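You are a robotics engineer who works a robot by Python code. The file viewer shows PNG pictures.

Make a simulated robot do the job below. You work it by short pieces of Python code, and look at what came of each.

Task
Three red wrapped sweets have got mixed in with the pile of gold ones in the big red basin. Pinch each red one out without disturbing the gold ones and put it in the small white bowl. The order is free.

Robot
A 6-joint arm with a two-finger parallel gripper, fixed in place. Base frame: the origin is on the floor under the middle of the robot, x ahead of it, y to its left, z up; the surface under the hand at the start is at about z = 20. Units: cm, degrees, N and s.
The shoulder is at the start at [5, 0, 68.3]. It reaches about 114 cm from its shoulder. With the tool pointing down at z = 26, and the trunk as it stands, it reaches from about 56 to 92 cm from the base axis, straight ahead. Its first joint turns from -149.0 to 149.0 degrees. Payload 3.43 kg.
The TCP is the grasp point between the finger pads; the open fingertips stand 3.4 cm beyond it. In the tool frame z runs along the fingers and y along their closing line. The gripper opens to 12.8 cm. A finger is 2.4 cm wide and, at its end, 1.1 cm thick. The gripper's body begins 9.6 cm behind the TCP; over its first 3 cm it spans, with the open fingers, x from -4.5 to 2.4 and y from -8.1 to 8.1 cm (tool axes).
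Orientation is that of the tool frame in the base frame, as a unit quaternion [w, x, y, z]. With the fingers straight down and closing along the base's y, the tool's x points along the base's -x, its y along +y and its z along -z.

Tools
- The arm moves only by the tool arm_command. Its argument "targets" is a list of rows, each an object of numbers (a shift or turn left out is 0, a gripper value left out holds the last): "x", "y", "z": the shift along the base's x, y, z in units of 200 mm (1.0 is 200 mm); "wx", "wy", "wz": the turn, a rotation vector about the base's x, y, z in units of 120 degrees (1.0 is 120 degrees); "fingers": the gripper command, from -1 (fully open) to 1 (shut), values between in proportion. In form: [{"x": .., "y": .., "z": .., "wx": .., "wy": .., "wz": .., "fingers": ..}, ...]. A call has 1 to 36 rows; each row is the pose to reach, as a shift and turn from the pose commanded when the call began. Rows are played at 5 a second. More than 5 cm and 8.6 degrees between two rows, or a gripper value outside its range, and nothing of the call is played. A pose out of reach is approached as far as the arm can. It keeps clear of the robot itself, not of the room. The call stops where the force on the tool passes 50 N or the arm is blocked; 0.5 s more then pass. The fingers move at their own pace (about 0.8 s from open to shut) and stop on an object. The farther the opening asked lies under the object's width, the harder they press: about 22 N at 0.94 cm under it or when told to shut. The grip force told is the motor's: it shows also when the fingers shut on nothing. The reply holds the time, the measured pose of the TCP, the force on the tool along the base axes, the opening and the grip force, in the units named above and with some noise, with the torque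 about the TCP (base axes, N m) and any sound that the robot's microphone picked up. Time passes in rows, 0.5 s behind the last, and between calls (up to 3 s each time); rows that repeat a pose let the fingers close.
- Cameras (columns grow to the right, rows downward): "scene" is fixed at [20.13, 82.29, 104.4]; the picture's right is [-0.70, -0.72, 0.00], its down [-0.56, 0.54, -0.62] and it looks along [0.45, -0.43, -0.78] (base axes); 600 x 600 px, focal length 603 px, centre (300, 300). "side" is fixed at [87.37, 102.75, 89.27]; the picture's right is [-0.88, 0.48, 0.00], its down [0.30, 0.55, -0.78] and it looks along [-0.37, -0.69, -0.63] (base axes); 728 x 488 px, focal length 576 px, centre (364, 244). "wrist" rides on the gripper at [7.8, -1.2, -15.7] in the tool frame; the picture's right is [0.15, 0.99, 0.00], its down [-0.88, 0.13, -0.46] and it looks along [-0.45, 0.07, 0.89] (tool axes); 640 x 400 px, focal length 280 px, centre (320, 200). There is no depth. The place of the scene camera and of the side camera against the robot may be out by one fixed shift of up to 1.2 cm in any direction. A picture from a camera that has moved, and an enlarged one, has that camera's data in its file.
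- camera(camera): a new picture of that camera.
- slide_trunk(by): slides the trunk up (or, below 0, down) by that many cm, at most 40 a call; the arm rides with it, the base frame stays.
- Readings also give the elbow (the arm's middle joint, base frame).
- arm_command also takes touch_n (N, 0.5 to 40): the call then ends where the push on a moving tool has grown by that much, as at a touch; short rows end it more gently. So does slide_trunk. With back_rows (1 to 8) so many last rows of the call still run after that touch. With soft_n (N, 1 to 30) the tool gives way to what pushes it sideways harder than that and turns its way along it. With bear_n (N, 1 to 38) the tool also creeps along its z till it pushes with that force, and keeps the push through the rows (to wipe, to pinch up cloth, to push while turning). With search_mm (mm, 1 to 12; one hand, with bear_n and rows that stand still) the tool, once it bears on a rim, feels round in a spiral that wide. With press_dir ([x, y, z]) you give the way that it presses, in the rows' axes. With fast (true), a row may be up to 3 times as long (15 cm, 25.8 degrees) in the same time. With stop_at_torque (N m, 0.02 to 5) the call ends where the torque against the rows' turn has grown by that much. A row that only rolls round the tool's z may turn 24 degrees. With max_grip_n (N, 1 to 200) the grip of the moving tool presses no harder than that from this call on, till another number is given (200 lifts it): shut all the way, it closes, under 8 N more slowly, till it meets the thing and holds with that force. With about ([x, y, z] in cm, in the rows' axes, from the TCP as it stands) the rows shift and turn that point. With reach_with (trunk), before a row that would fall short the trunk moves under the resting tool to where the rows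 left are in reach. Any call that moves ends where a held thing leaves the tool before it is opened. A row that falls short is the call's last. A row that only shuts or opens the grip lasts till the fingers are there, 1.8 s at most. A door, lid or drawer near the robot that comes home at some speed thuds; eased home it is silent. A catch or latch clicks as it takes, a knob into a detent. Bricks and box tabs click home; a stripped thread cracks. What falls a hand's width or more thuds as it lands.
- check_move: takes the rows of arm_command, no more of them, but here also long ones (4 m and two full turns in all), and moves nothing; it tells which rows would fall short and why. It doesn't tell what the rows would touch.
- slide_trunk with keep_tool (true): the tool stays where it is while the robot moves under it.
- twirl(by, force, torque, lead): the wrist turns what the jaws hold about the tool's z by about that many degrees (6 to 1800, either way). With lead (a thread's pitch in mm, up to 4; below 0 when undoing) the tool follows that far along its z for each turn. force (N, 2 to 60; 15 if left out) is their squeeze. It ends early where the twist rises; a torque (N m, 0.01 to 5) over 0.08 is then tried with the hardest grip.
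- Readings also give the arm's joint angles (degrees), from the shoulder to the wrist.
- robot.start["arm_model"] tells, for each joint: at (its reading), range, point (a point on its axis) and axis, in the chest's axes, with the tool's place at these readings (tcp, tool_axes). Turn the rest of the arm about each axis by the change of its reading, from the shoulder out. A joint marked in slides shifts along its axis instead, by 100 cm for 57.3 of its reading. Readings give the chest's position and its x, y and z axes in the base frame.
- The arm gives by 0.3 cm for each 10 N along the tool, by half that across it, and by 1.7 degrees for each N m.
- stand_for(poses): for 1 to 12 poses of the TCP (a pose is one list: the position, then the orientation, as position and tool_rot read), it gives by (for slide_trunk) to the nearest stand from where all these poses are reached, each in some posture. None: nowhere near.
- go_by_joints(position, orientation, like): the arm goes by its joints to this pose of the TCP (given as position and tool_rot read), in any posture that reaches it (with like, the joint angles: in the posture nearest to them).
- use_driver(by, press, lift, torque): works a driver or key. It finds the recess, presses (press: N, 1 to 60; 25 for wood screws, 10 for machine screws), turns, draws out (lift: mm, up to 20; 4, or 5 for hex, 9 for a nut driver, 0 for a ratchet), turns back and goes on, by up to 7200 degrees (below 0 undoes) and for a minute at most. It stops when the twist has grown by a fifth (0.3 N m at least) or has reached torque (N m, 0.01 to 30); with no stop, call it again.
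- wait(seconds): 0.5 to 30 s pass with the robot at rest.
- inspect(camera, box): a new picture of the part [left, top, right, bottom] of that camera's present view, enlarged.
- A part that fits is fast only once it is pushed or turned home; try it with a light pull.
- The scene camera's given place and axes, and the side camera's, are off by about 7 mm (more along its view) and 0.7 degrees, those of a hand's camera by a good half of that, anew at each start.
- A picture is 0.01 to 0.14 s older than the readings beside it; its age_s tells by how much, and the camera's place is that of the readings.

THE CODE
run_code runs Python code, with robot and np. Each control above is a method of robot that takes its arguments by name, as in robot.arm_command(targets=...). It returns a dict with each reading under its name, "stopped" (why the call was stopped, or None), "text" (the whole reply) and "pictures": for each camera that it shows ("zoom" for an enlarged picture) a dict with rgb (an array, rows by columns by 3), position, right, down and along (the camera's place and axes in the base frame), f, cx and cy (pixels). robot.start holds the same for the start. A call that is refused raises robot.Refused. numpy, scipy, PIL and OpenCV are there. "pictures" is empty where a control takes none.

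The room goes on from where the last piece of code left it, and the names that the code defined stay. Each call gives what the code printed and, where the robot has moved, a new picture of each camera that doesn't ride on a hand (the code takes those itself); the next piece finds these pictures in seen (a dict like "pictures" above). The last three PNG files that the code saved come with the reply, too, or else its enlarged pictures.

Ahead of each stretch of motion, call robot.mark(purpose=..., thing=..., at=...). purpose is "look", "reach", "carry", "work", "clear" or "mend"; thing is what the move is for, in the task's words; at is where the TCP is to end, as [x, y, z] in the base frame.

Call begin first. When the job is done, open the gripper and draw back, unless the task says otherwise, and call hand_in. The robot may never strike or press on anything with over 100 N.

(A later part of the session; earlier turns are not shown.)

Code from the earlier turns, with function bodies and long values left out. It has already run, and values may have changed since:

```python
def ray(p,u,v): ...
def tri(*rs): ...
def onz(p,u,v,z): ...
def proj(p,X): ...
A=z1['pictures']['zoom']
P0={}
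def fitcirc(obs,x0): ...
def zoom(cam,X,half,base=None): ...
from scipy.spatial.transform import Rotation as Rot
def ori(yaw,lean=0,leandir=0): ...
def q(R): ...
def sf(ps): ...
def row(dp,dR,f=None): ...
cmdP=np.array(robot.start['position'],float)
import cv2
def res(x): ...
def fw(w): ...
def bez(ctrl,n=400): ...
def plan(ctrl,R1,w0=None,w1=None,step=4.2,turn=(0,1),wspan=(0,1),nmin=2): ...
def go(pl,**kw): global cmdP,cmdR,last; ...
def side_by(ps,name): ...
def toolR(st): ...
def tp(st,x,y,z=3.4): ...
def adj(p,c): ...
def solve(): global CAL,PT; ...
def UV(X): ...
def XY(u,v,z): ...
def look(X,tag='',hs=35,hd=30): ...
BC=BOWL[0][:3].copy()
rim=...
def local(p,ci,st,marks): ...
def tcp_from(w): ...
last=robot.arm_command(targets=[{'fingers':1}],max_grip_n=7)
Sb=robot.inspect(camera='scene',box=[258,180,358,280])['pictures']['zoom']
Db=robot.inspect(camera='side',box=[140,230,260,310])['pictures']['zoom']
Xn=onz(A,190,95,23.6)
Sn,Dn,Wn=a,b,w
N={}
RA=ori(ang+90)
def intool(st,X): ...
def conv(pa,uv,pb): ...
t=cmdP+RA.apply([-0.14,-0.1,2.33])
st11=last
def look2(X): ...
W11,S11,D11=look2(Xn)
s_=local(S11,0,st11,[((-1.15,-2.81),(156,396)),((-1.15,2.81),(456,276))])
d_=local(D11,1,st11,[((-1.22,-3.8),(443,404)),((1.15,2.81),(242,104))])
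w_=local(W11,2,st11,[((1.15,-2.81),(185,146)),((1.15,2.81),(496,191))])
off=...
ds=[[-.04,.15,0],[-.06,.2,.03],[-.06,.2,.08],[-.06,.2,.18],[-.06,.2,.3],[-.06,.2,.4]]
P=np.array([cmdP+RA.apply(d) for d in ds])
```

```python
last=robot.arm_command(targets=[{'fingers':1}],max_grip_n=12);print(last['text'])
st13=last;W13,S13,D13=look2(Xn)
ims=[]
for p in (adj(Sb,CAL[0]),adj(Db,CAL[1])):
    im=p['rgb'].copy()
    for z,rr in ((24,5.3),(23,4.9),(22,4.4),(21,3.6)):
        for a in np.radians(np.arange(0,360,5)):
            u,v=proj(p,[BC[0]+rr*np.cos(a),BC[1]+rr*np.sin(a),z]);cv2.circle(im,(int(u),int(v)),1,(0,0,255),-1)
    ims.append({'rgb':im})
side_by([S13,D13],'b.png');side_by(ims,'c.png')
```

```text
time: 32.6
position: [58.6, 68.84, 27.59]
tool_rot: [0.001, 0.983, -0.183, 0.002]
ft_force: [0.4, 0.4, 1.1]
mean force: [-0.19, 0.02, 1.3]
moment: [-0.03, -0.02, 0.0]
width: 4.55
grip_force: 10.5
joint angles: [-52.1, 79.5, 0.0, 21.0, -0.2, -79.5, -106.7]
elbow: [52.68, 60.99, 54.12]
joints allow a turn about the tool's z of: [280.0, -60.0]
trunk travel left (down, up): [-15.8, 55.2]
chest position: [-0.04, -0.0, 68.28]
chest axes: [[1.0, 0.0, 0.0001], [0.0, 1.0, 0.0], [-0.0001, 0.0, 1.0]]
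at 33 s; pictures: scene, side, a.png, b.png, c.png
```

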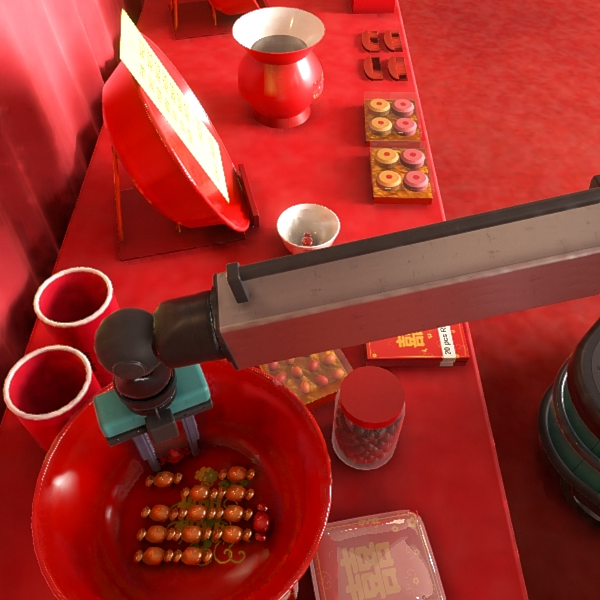

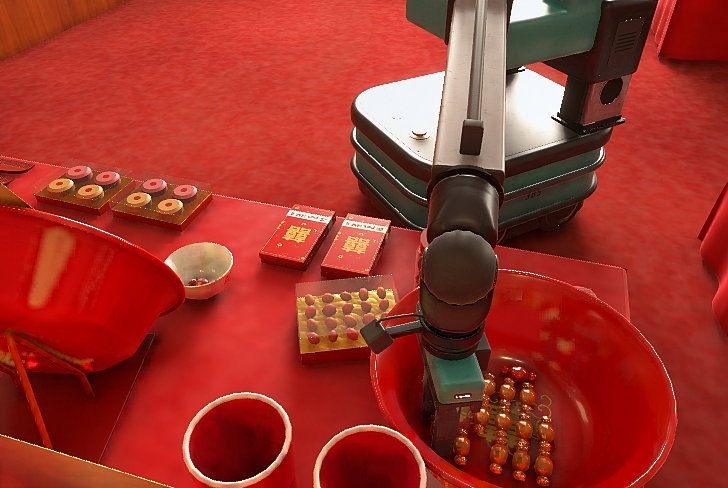

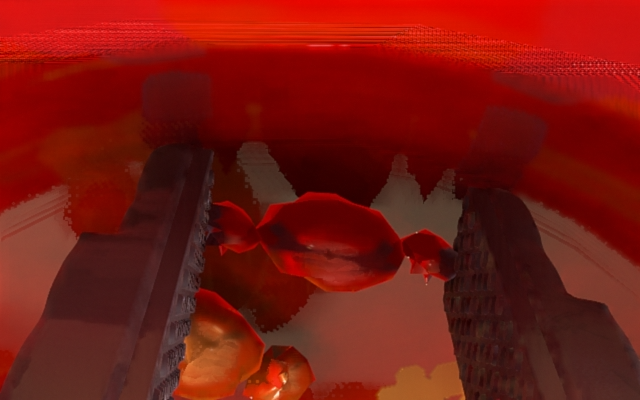

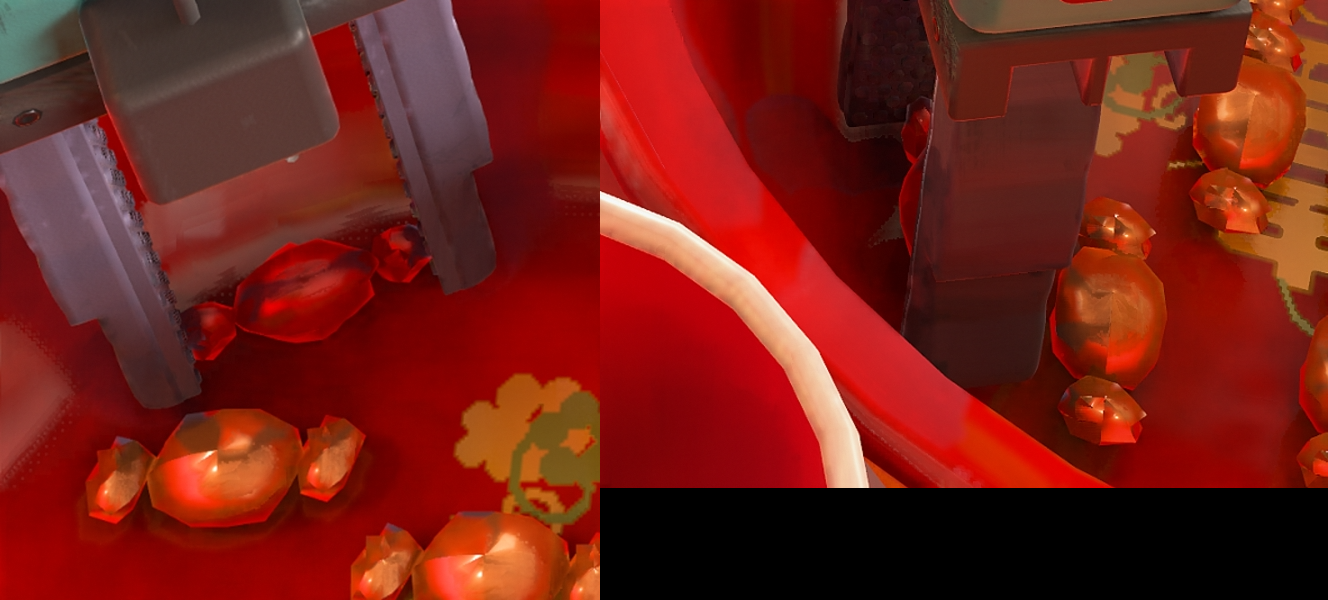

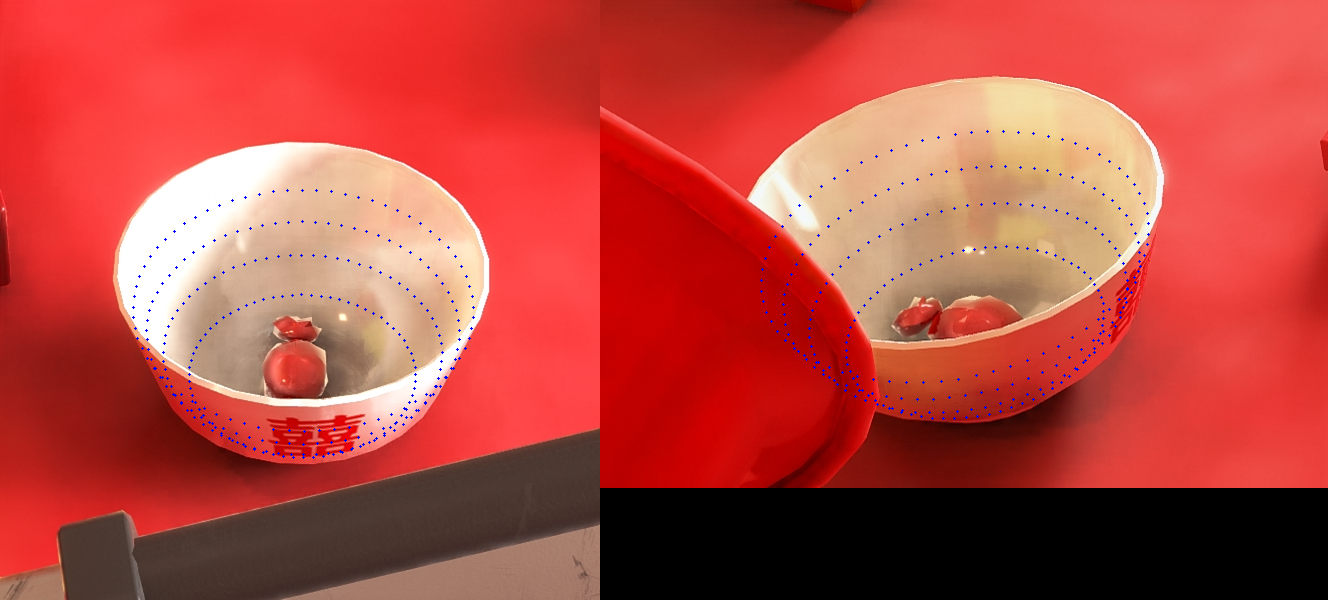

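```python
R45=ori(45)
tgt=BC+XY(1.25,0,0);tgt[2]=28.2
robot.mark(purpose='carry',thing='second red sweet to the small white bowl',at=[tgt[0],tgt[1],26.6])
p=cmdP.copy()
rows,P,R1=plan([p+[0,0,4],p+[0,0,10],[58.9,66,45.5],[63,46,45],[74,28,42],tgt+[0,0,7],tgt],R45,step=3.2,turn=(.2,.9))
rows=[row([0,0,.35],Rot.identity())]+rows
print(P);print(robot.check_move(targets=rows)['text']);go((rows,P,R1))
def lookb():
    w=robot.inspect(camera='wrist',box=[200,100,440,250])['pictures']['zoom'];s=robot.inspect(camera='scene',box=[258,180,358,280])['pictures']['zoom']
    d=robot.inspect(camera='side',box=[140,230,260,310])['pictures']['zoom']
    a=robot.inspect(camera='scene',box=[120,430,290,600])['pictures']['zoom']
    side_by([w],'a.png');side_by([s,d],'b.png');side_by([A,a],'c.png')
    return w,s,d,a
L14=lookb()
```

```text
[[58.73 68.83 28.69]
 [58.73 68.82 30.79]
 [58.74 68.73 33.94]
 [58.76 68.42 37.07]
 [58.82 67.66 40.12]
 [59.07 65.86 42.65]
 [59.56 63.13 44.11]
 [60.15 60.11 44.74]
 [60.84 57.05 44.99]
 [61.62 53.99 45.02]
 [62.51 50.97 44.92]
 [63.52 48.   44.73]
 [64.67 45.08 44.46]
 [65.96 42.22 44.13]
 [67.36 39.44 43.71]
 [68.86 36.72 43.17]
 [70.44 34.09 42.46]
 [72.08 31.57 41.51]
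 [73.73 29.23 40.21]
 [75.27 27.22 38.35]
 [76.49 25.78 35.84]
 [77.22 25.   32.89]
 [77.47 24.73 30.56]
 [77.54 24.67 28.99]
 [77.55 24.66 28.2 ]]
every row is in reach
time: 38.3
position: [77.51, 24.63, 28.11]
tool_rot: [-0.002, -0.384, 0.923, -0.001]
ft_force: [0.9, -0.4, 0.6]
moment: [0.0, 0.01, -0.01]
width: 4.51
grip_force: 10.1
joint angles: [-18.8, 78.5, 0.0, 15.0, -0.1, -78.7, -26.4]
elbow: [68.42, 21.45, 54.83]
joints allow a turn about the tool's z of: [190.0, -140.0]
trunk travel left (down, up): [-15.8, 55.2]
chest position: [-0.03, -0.0, 68.28]
chest axes: [[1.0, 0.0, 0.0001], [0.0, 1.0, 0.0], [-0.0001, 0.0, 1.0]]
at 38 s; pictures: scene, side, a.png, b.png, c.png
```

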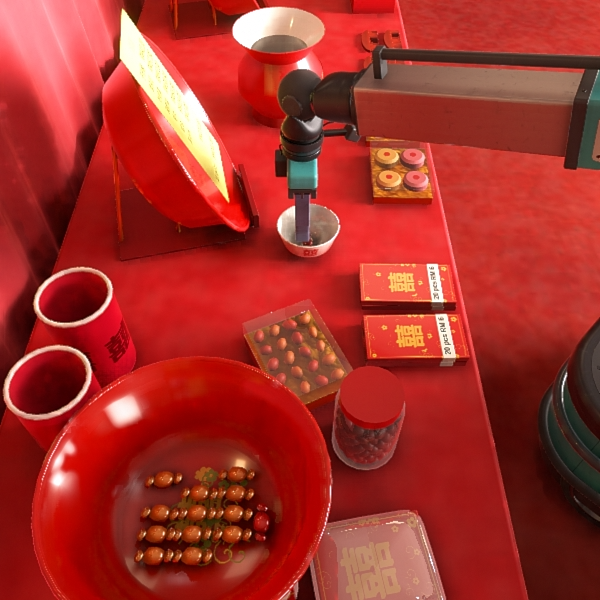

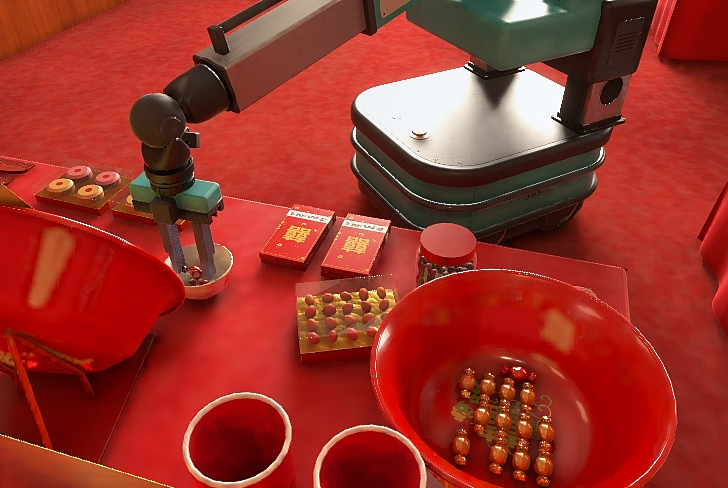

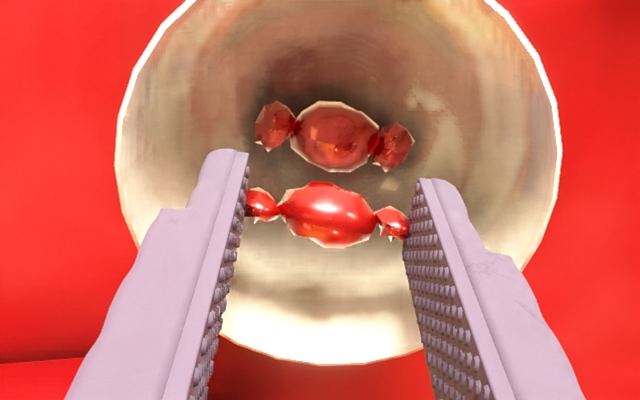

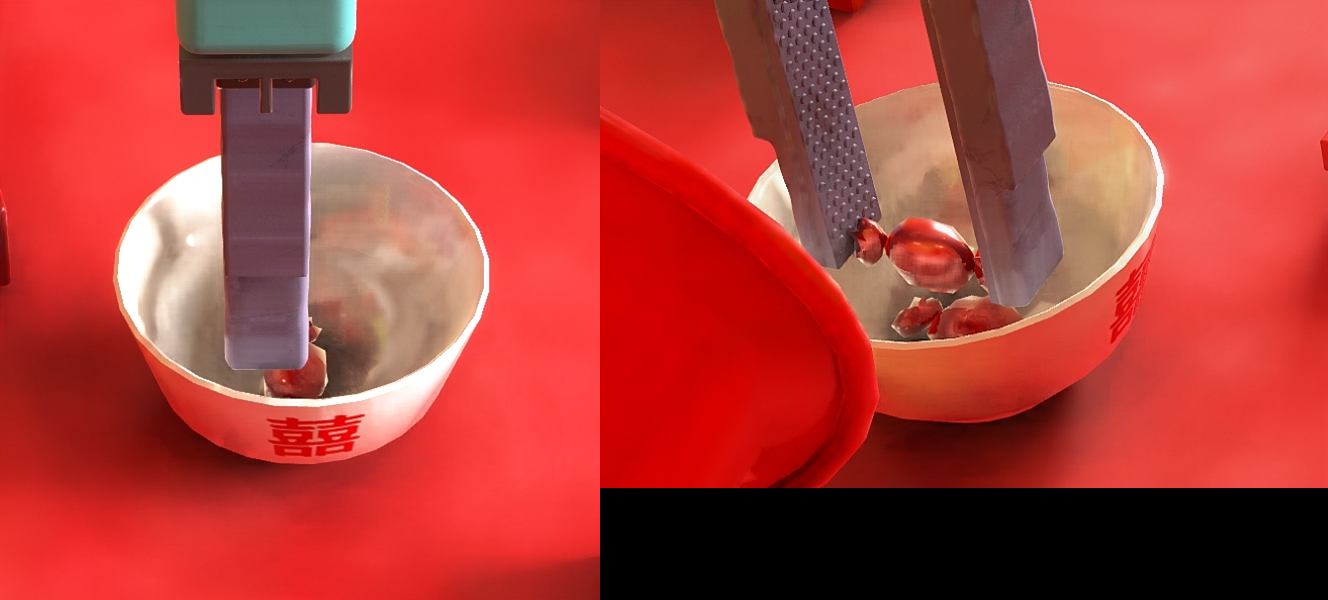

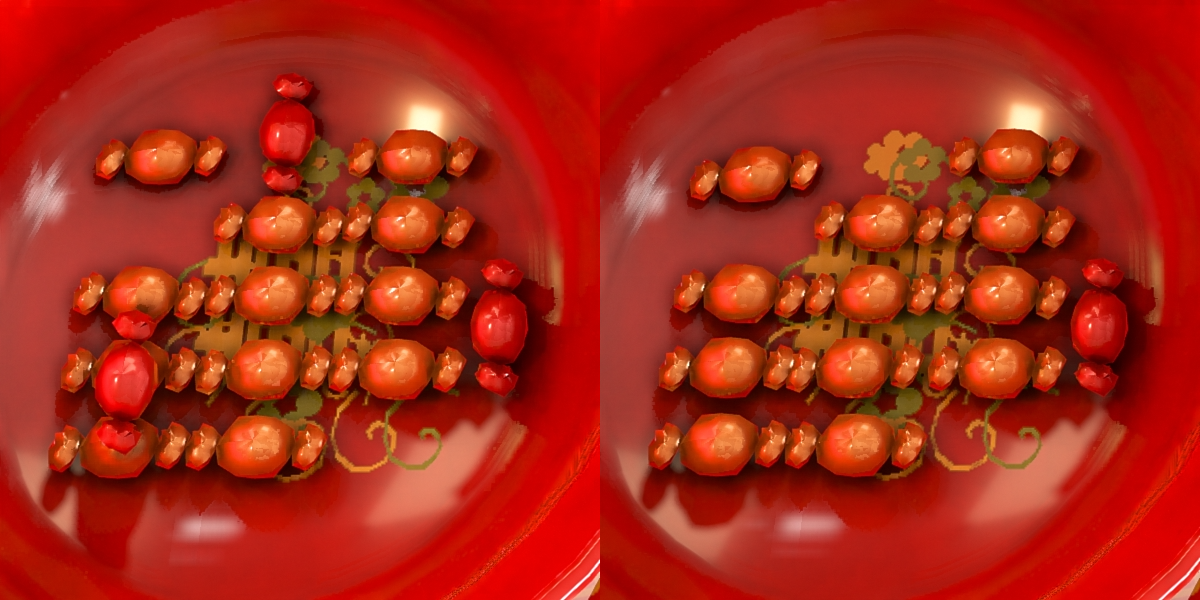

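```python
t=cmdP.copy();t[2]=26.8
go(plan([t],R45,step=0.5),touch_n=2.5)
a=zoom('scene',P0['rB'],35);b=zoom('side',P0['rB'],30);SB,DB=a,b
w=robot.inspect(camera='wrist',box=[200,100,440,250])['pictures']['zoom'];d=robot.inspect(camera='side',box=[140,230,260,310])['pictures']['zoom']
side_by([w,d],'a.png');side_by([a],'b.png');side_by([b],'c.png')
```

```text
time: 39.7
position: [77.42, 24.73, 26.5]
tool_rot: [-0.002, -0.384, 0.923, -0.001]
ft_force: [0.0, -0.4, 0.4]
moment: [-0.01, -0.02, 0.0]
width: 4.51
grip_force: 10.2
joint angles: [-18.9, 77.5, 0.0, 15.2, -0.1, -77.7, -26.3]
elbow: [68.23, 21.52, 53.24]
joints allow a turn about the tool's z of: [190.0, -140.0]
trunk travel left (down, up): [-15.8, 55.2]
chest position: [-0.03, -0.0, 68.28]
chest axes: [[1.0, 0.0, 0.0], [0.0, 1.0, 0.0], [0.0, 0.0, 1.0]]
at 40 s; pictures: scene, side, a.png, b.png, c.png
```

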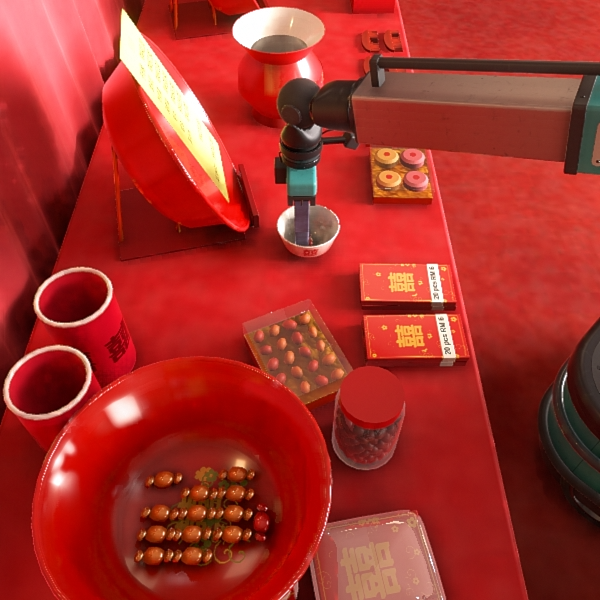

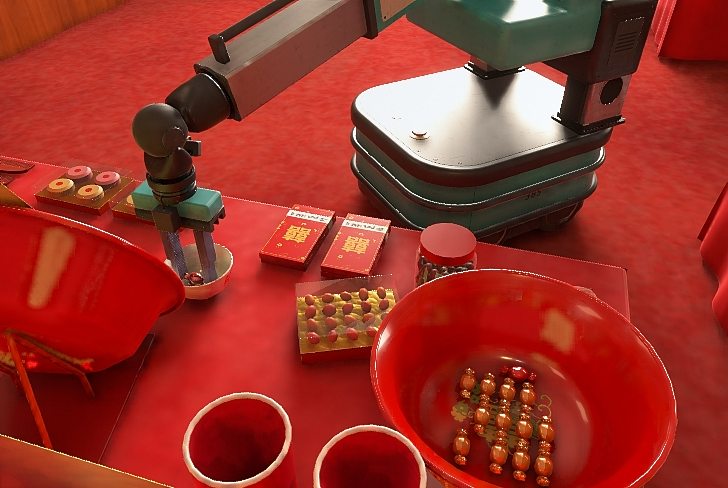

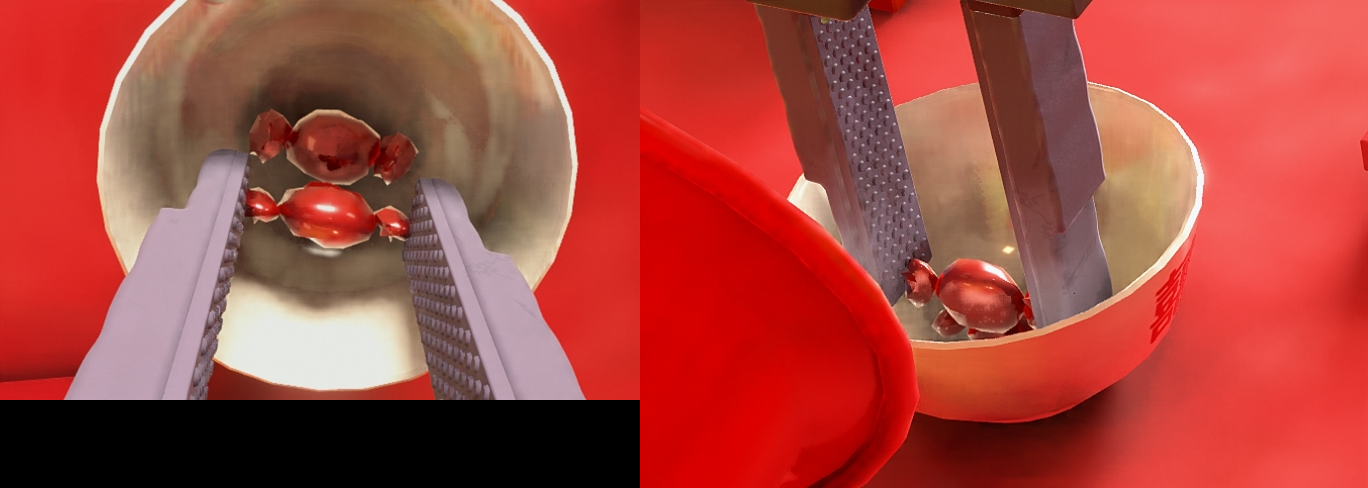

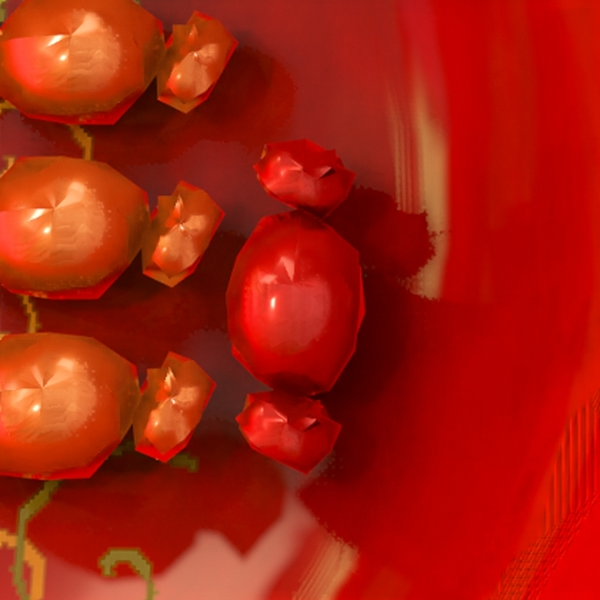

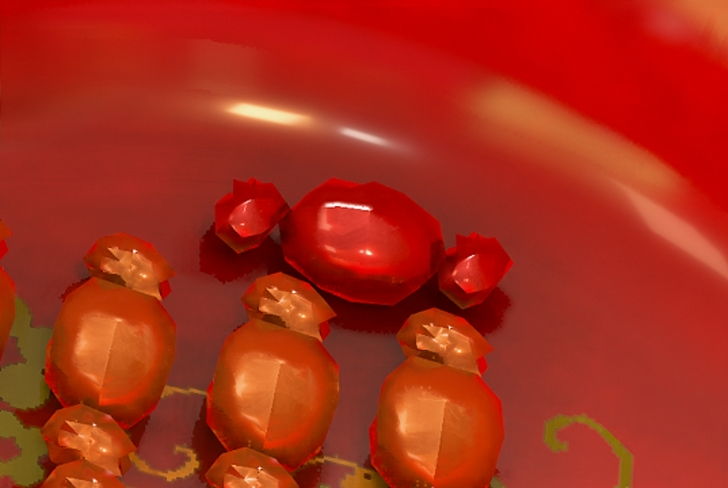

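```python
robot.mark(purpose='clear',thing='second red sweet in the small white bowl',at=cmdP.tolist())
last=robot.arm_command(targets=[{'fingers':fw(5.25)}]);print(last['text'])
Wr=robot.inspect(camera='wrist',box=[200,100,440,250])['pictures']['zoom']
assert last['width']>5.0
GB=XY(77.45,-16.45,27.4)
robot.mark(purpose='reach',thing='third red sweet',at=GB.tolist())
p=cmdP.copy();hv=GB+[0,0,2.1]
pl=plan([p+[0,0,8],[72,30,42],[56,49,46],[44.5,64.8,46],hv+[0,0,7],hv],R45)
print(pl[1]);print(robot.check_move(targets=pl[0])['text']);go(pl)
st15=last;W15,S15,D15=look2(P0['rB'])
side_by([W15,Wr],'a.png')
for x in (1.2,-1.2):
    for y in (-3.7,-2.68,2.68,3.7):
        X=tp(st15,x,y);print(x,y,proj(adj(W15,CAL[2]),X),proj(adj(S15,CAL[0]),X),proj(adj(D15,CAL[1]),X))
```

```text
time: 40.7
position: [77.41, 24.73, 26.49]
tool_rot: [-0.002, -0.384, 0.923, -0.001]
ft_force: [0.2, -0.1, 0.3]
mean force: [-0.08, -0.22, -0.11]
moment: [0.02, 0.01, 0.02]
width: 5.25
grip_force: 0.0
joint angles: [-18.9, 77.5, 0.0, 15.2, -0.1, -77.7, -26.3]
elbow: [68.2, 21.67, 53.24]
joints allow a turn about the tool's z of: [190.0, -140.0]
trunk travel left (down, up): [-15.8, 55.2]
chest position: [-0.03, -0.0, 68.28]
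chest axes: [[1.0, 0.0, 0.0001], [0.0, 1.0, 0.0], [-0.0001, 0.0, 1.0]]
[[77.52 24.69 28.14]
 [77.27 24.93 30.8 ]
 [76.29 25.91 34.55]
 [74.51 27.75 37.64]
 [72.22 30.19 39.85]
 [69.74 32.93 41.43]
 [67.21 35.82 42.62]
 [64.66 38.79 43.55]
 [62.13 41.83 44.27]
 [59.6  44.91 44.84]
 [57.1  48.03 45.28]
 [54.62 51.18 45.59]
 [52.18 54.38 45.71]
 [49.77 57.59 45.5 ]
 [47.43 60.74 44.68]
 [45.35 63.53 42.71]
 [44.   65.31 39.4 ]
 [43.37 66.11 35.52]
 [43.18 66.34 32.52]
 [43.14 66.39 30.51]
 [43.13 66.4  29.5 ]]
every row is in reach
time: 45.3
position: [43.12, 66.37, 29.17]
tool_rot: [-0.002, -0.384, 0.923, -0.001]
ft_force: [-0.2, -0.3, -0.8]
moment: [-0.02, 0.01, 0.01]
width: 5.25
grip_force: 0.0
joint angles: [-60.1, 79.3, 0.0, 14.9, 0.1, -79.6, 14.9]
elbow: [38.19, 58.12, 55.79]
joints allow a turn about the tool's z of: [150.0, -180.0]
trunk travel left (down, up): [-15.8, 55.2]
chest position: [-0.04, 0.01, 68.28]
chest axes: [[1.0, 0.0, 0.0001], [0.0, 1.0, -0.0001], [-0.0001, 0.0001, 1.0]]
1.2 -3.7 [135.98 142.14] [372.54  55.81] [195.65 103.14]
1.2 -2.68 [192.59 150.27] [370.83 112.63] [244.96 114.03]
1.2 2.68 [483.53 192.02] [361.39 426.92] [508.7  172.24]
1.2 3.7 [537.68 199.79] [359.49 489.91] [559.79 183.52]
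-1.2 -3.7 [126.38 262.76] [236.79  56.21] [181.57 190.52]
-1.2 -2.68 [180.13 270.06] [233.99 113.02] [231.94 201.9 ]
-1.2 2.68 [456.72 307.62] [218.5  427.28] [501.48 262.78]
-1.2 3.7 [508.26 314.62] [215.4  490.25] [553.71 274.58]
at 45 s; pictures: scene, side, b.png, c.png, a.png
```

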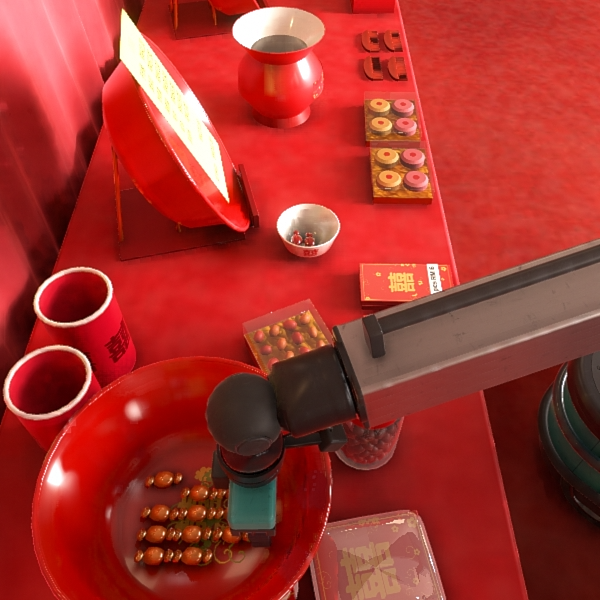

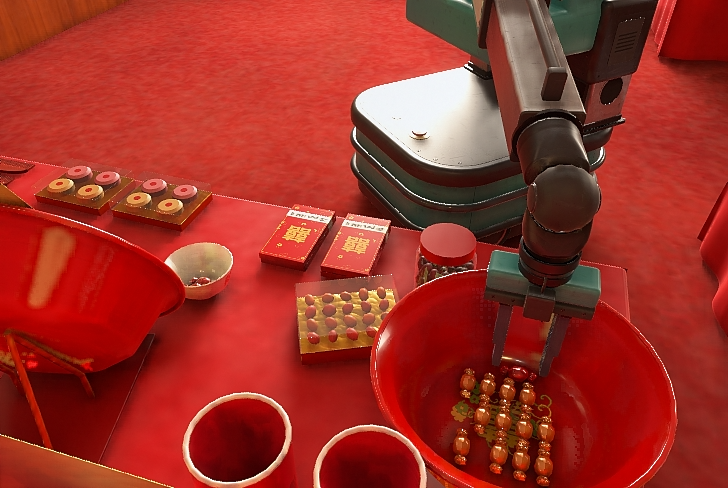

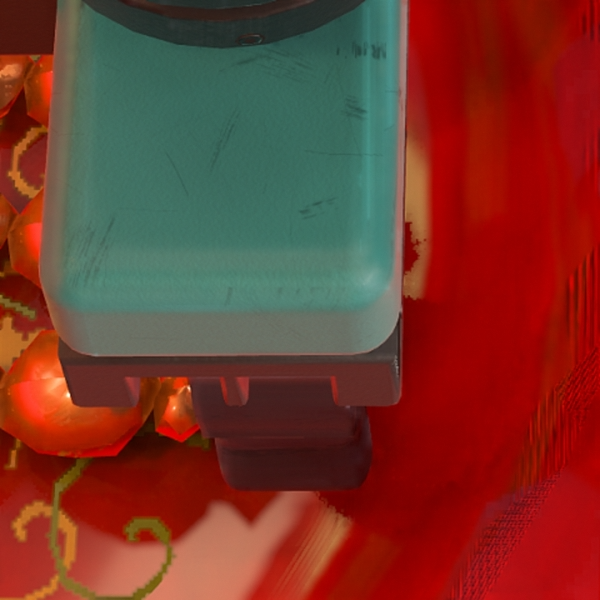

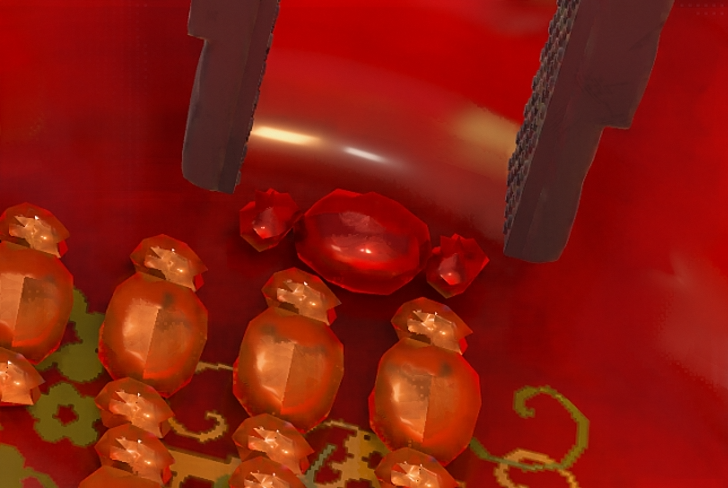

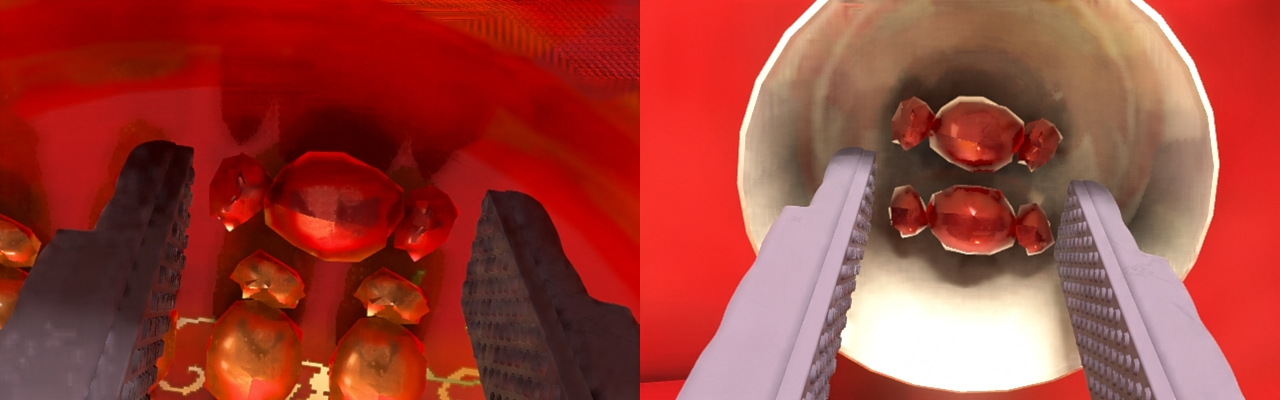

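```python
s_=local(S15,0,st15,[((0,3.68),(293,491))])
d_=local(D15,1,st15,[((-1.15,-2.68),(233,193)),((-1.15,2.68),(503,254))])
w_=local(W15,2,st15,[((1.15,-2.68),(193,147)),((1.15,2.68),(488,190))])
for k,a,b,c in [('r',(295,303),(362,242),(333,206)),('r1',(304,176),(268,219),(237,191)),('r2',(289,430),(456,265),(425,222)),('t7',(181,233),(301,296),(268,280)),('t9',(174,407),(432,325),(391,296))]:
    x,e=tri(*[ray(p,*uv) for p,uv in ((s_,conv(SB,a,S15)),(d_,b),(w_,c)) if uv]);print(k,intool(st15,x),np.round(e,2))
Sb=robot.inspect(camera='scene',box=[258,180,358,280])['pictures']['zoom'];Db=robot.inspect(camera='side',box=[140,230,260,310])['pictures']['zoom']
side_by([Sb,Db],'c.png')
```

```text
cam 0 px offset [5.51 2.16]
cam 1 px offset [ 1.07 -6.94]
cam 2 px offset [ 2.87 -5.22]
r [-0.23  0.07  1.65] [0.04 0.04 0.01]
r1 [-0.18 -1.87  1.64] [0.06 0.05 0.02]
r2 [-0.26  1.96  1.64] [0.07 0.05 0.03]
t7 [-2.02 -1.    1.6 ] [0.03 0.03 0.01]
t9 [-1.99  1.6   1.6 ] [0.04 0.04 0.04]
at 45 s; pictures: c.png
```

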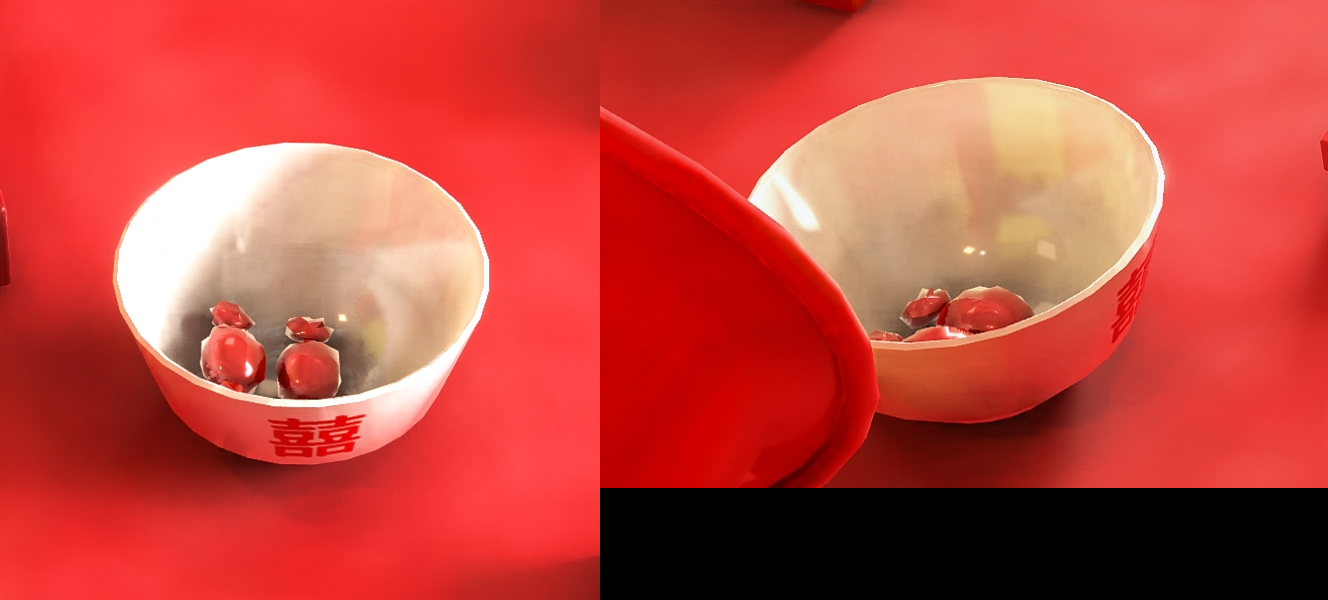

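```python
t=cmdP+R45.apply([-0.15,0,1.9])
robot.mark(purpose='reach',thing='third red sweet',at=t.tolist())
go(plan([t+[0,0,1.2],t],R45,step=0.5),touch_n=2.5)
st16=last;W16,S16,D16=look2(P0['rB'])
```

```text
time: 47.0
position: [43.17, 66.56, 27.53]
tool_rot: [-0.002, -0.384, 0.923, -0.001]
ft_force: [0.0, -0.2, 0.6]
moment: [-0.03, 0.0, 0.02]
width: 5.25
grip_force: 0.1
joint angles: [-60.1, 78.1, 0.0, 15.2, 0.1, -78.4, 14.9]
elbow: [38.38, 58.01, 53.95]
joints allow a turn about the tool's z of: [150.0, -180.0]
trunk travel left (down, up): [-15.8, 55.2]
chest position: [-0.04, 0.01, 68.28]
chest axes: [[1.0, 0.0, 0.0001], [0.0, 1.0, -0.0001], [-0.0001, 0.0001, 1.0]]
at 47 s; pictures: scene, side, a.png, b.png, c.png
```

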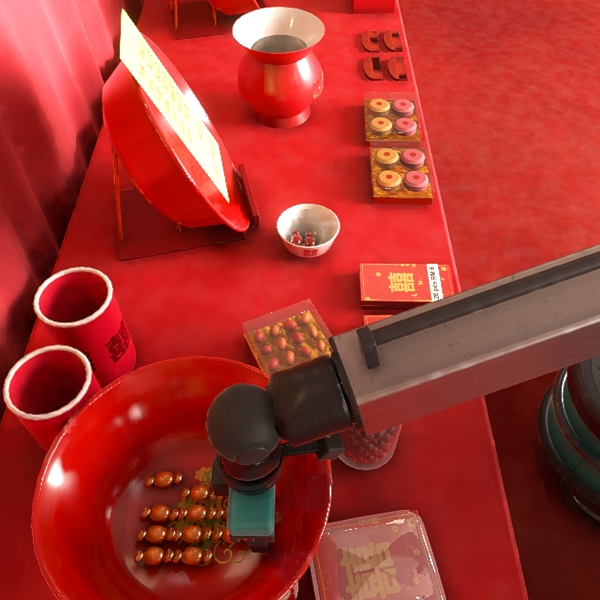

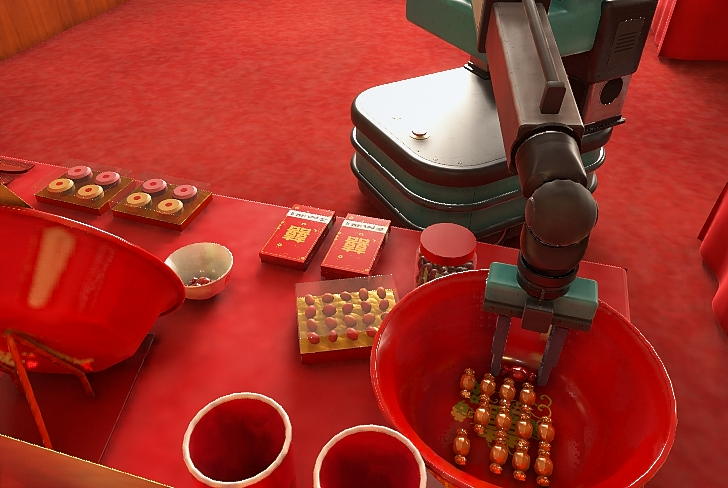

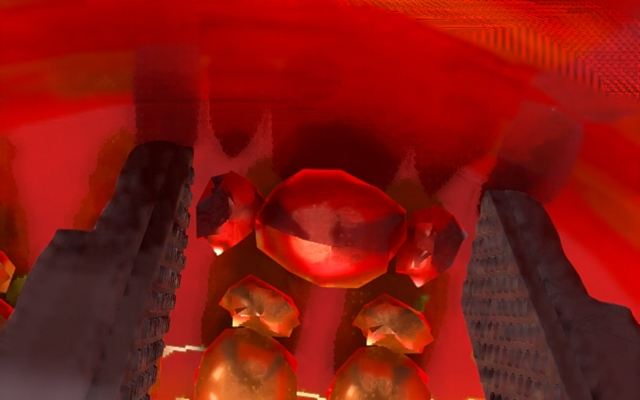

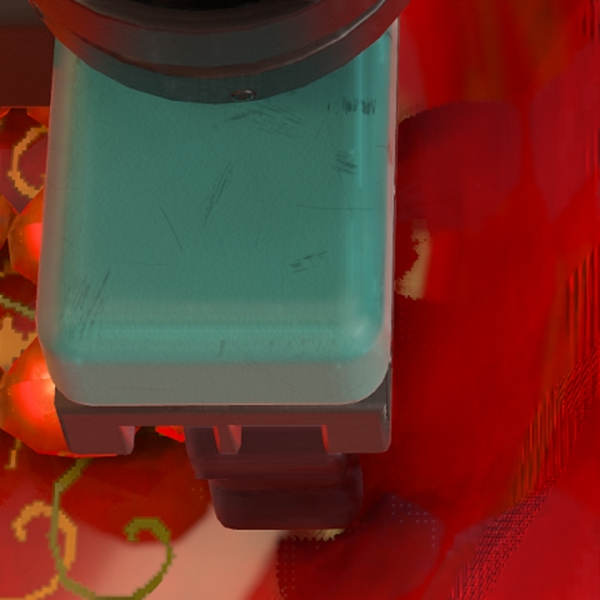

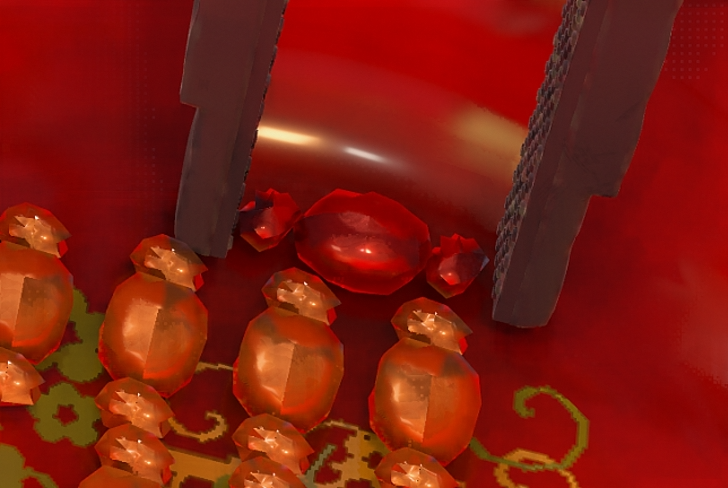

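```python
last=robot.arm_command(targets=[{'fingers':1}],max_grip_n=12);print(last['text'])
st17=last;W17,S17,D17=look2(P0['rB'])
```

```text
time: 48.2
position: [43.16, 66.57, 27.51]
tool_rot: [-0.002, -0.384, 0.923, -0.001]
ft_force: [0.2, 0.3, 0.9]
mean force: [0.39, -0.21, 0.06]
moment: [0.01, 0.03, 0.06]
width: 4.54
grip_force: 10.6
joint angles: [-60.2, 78.1, 0.0, 15.2, 0.1, -78.3, 14.9]
elbow: [38.38, 58.01, 53.95]
joints allow a turn about the tool's z of: [150.0, -180.0]
trunk travel left (down, up): [-15.8, 55.2]
chest position: [-0.04, -0.0, 68.28]
chest axes: [[1.0, 0.0, 0.0001], [0.0, 1.0, 0.0], [-0.0001, 0.0, 1.0]]
at 48 s; pictures: scene, side, a.png, b.png, c.png
```

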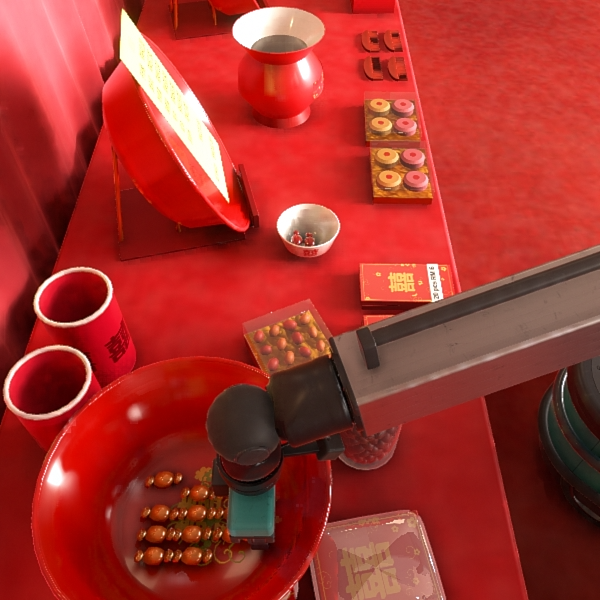

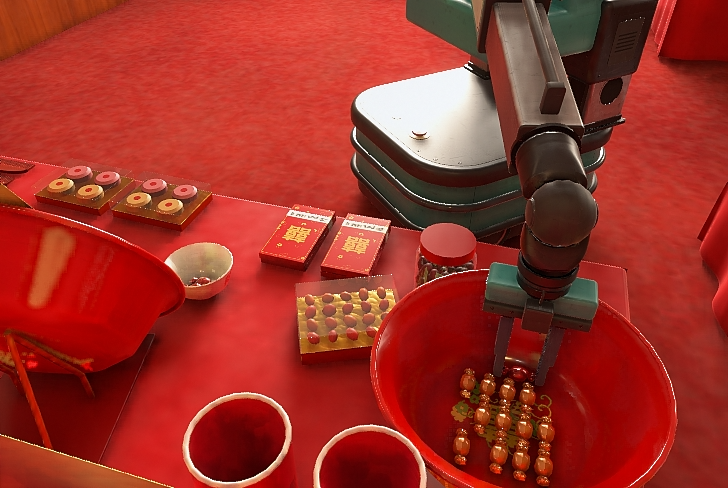

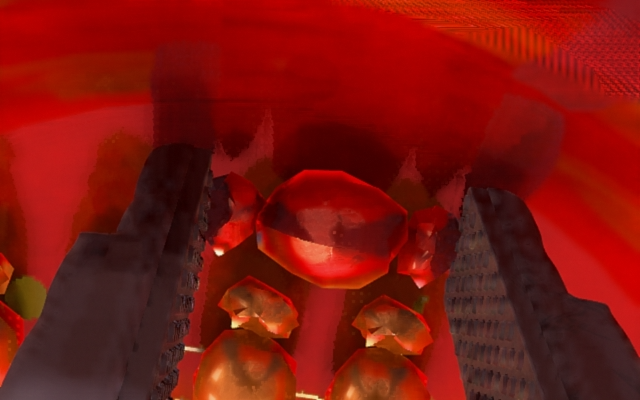

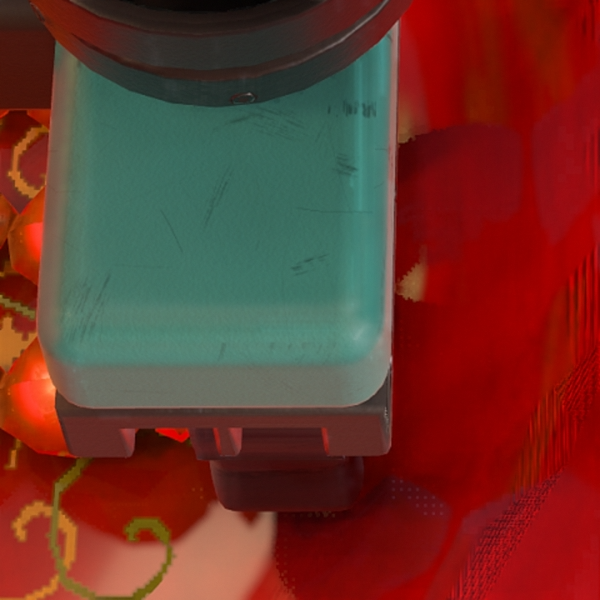

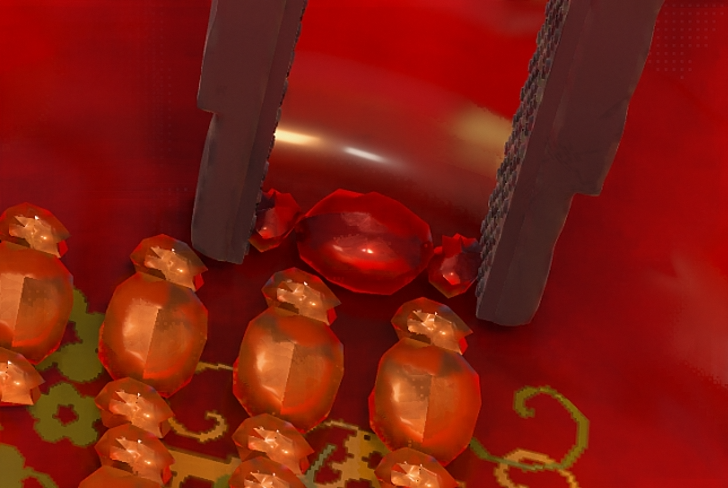

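```python
tgt=BC+XY(-1.4,0,0);tgt[2]=27.0
robot.mark(purpose='carry',thing='third red sweet to the small white bowl',at=tgt.tolist())
p=cmdP.copy()
rows,P,R1=plan([p+XY(-.2,0,4),p+XY(-.4,0,10),[44.5,64,46],[56,47,46],[71.5,27.5,42],tgt+[0,0,7],tgt+[0,0,.3]],R45,step=3.2)
rows=[row(XY(-.03,0,.35),Rot.identity())]+rows+[row(tgt-cmdP,Rot.identity())];P=np.vstack([P,tgt])
print(P);print(robot.check_move(targets=rows)['text']);go((rows,P,R1))
L18=lookb()
```

```text
[[43.2  66.47 28.65]
 [43.14 66.39 30.74]
 [43.11 66.24 33.88]
 [43.21 65.95 37.  ]
 [43.57 65.37 40.07]
 [44.46 64.03 42.74]
 [45.93 61.87 44.44]
 [47.63 59.37 45.27]
 [49.4  56.79 45.64]
 [51.19 54.21 45.76]
 [53.   51.65 45.72]
 [54.83 49.1  45.57]
 [56.68 46.57 45.33]
 [58.55 44.06 45.02]
 [60.44 41.58 44.63]
 [62.34 39.12 44.14]
 [64.24 36.7  43.55]
 [66.14 34.3  42.81]
 [68.02 31.96 41.9 ]
 [69.86 29.69 40.74]
 [71.62 27.56 39.24]
 [73.2  25.68 37.29]
 [74.45 24.2  34.83]
 [75.27 23.25 31.96]
 [75.58 22.89 29.65]
 [75.66 22.8  28.09]
 [75.67 22.79 27.3 ]
 [75.67 22.79 27.  ]]
every row is in reach
time: 54.5
position: [75.57, 22.79, 26.86]
tool_rot: [-0.002, -0.384, 0.923, -0.001]
ft_force: [-0.1, -0.2, 0.5]
moment: [0.0, 0.03, -0.04]
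width: 4.56
grip_force: 10.2
joint angles: [-17.9, 77.2, 0.0, 13.9, -0.1, -77.4, -27.3]
elbow: [66.13, 19.72, 53.68]
joints allow a turn about the tool's z of: [200.0, -140.0]
trunk travel left (down, up): [-15.8, 55.2]
chest position: [-0.03, -0.0, 68.28]
chest axes: [[1.0, 0.0, 0.0], [0.0, 1.0, 0.0], [0.0, 0.0, 1.0]]
at 54 s; pictures: scene, side, a.png, b.png, c.png
```

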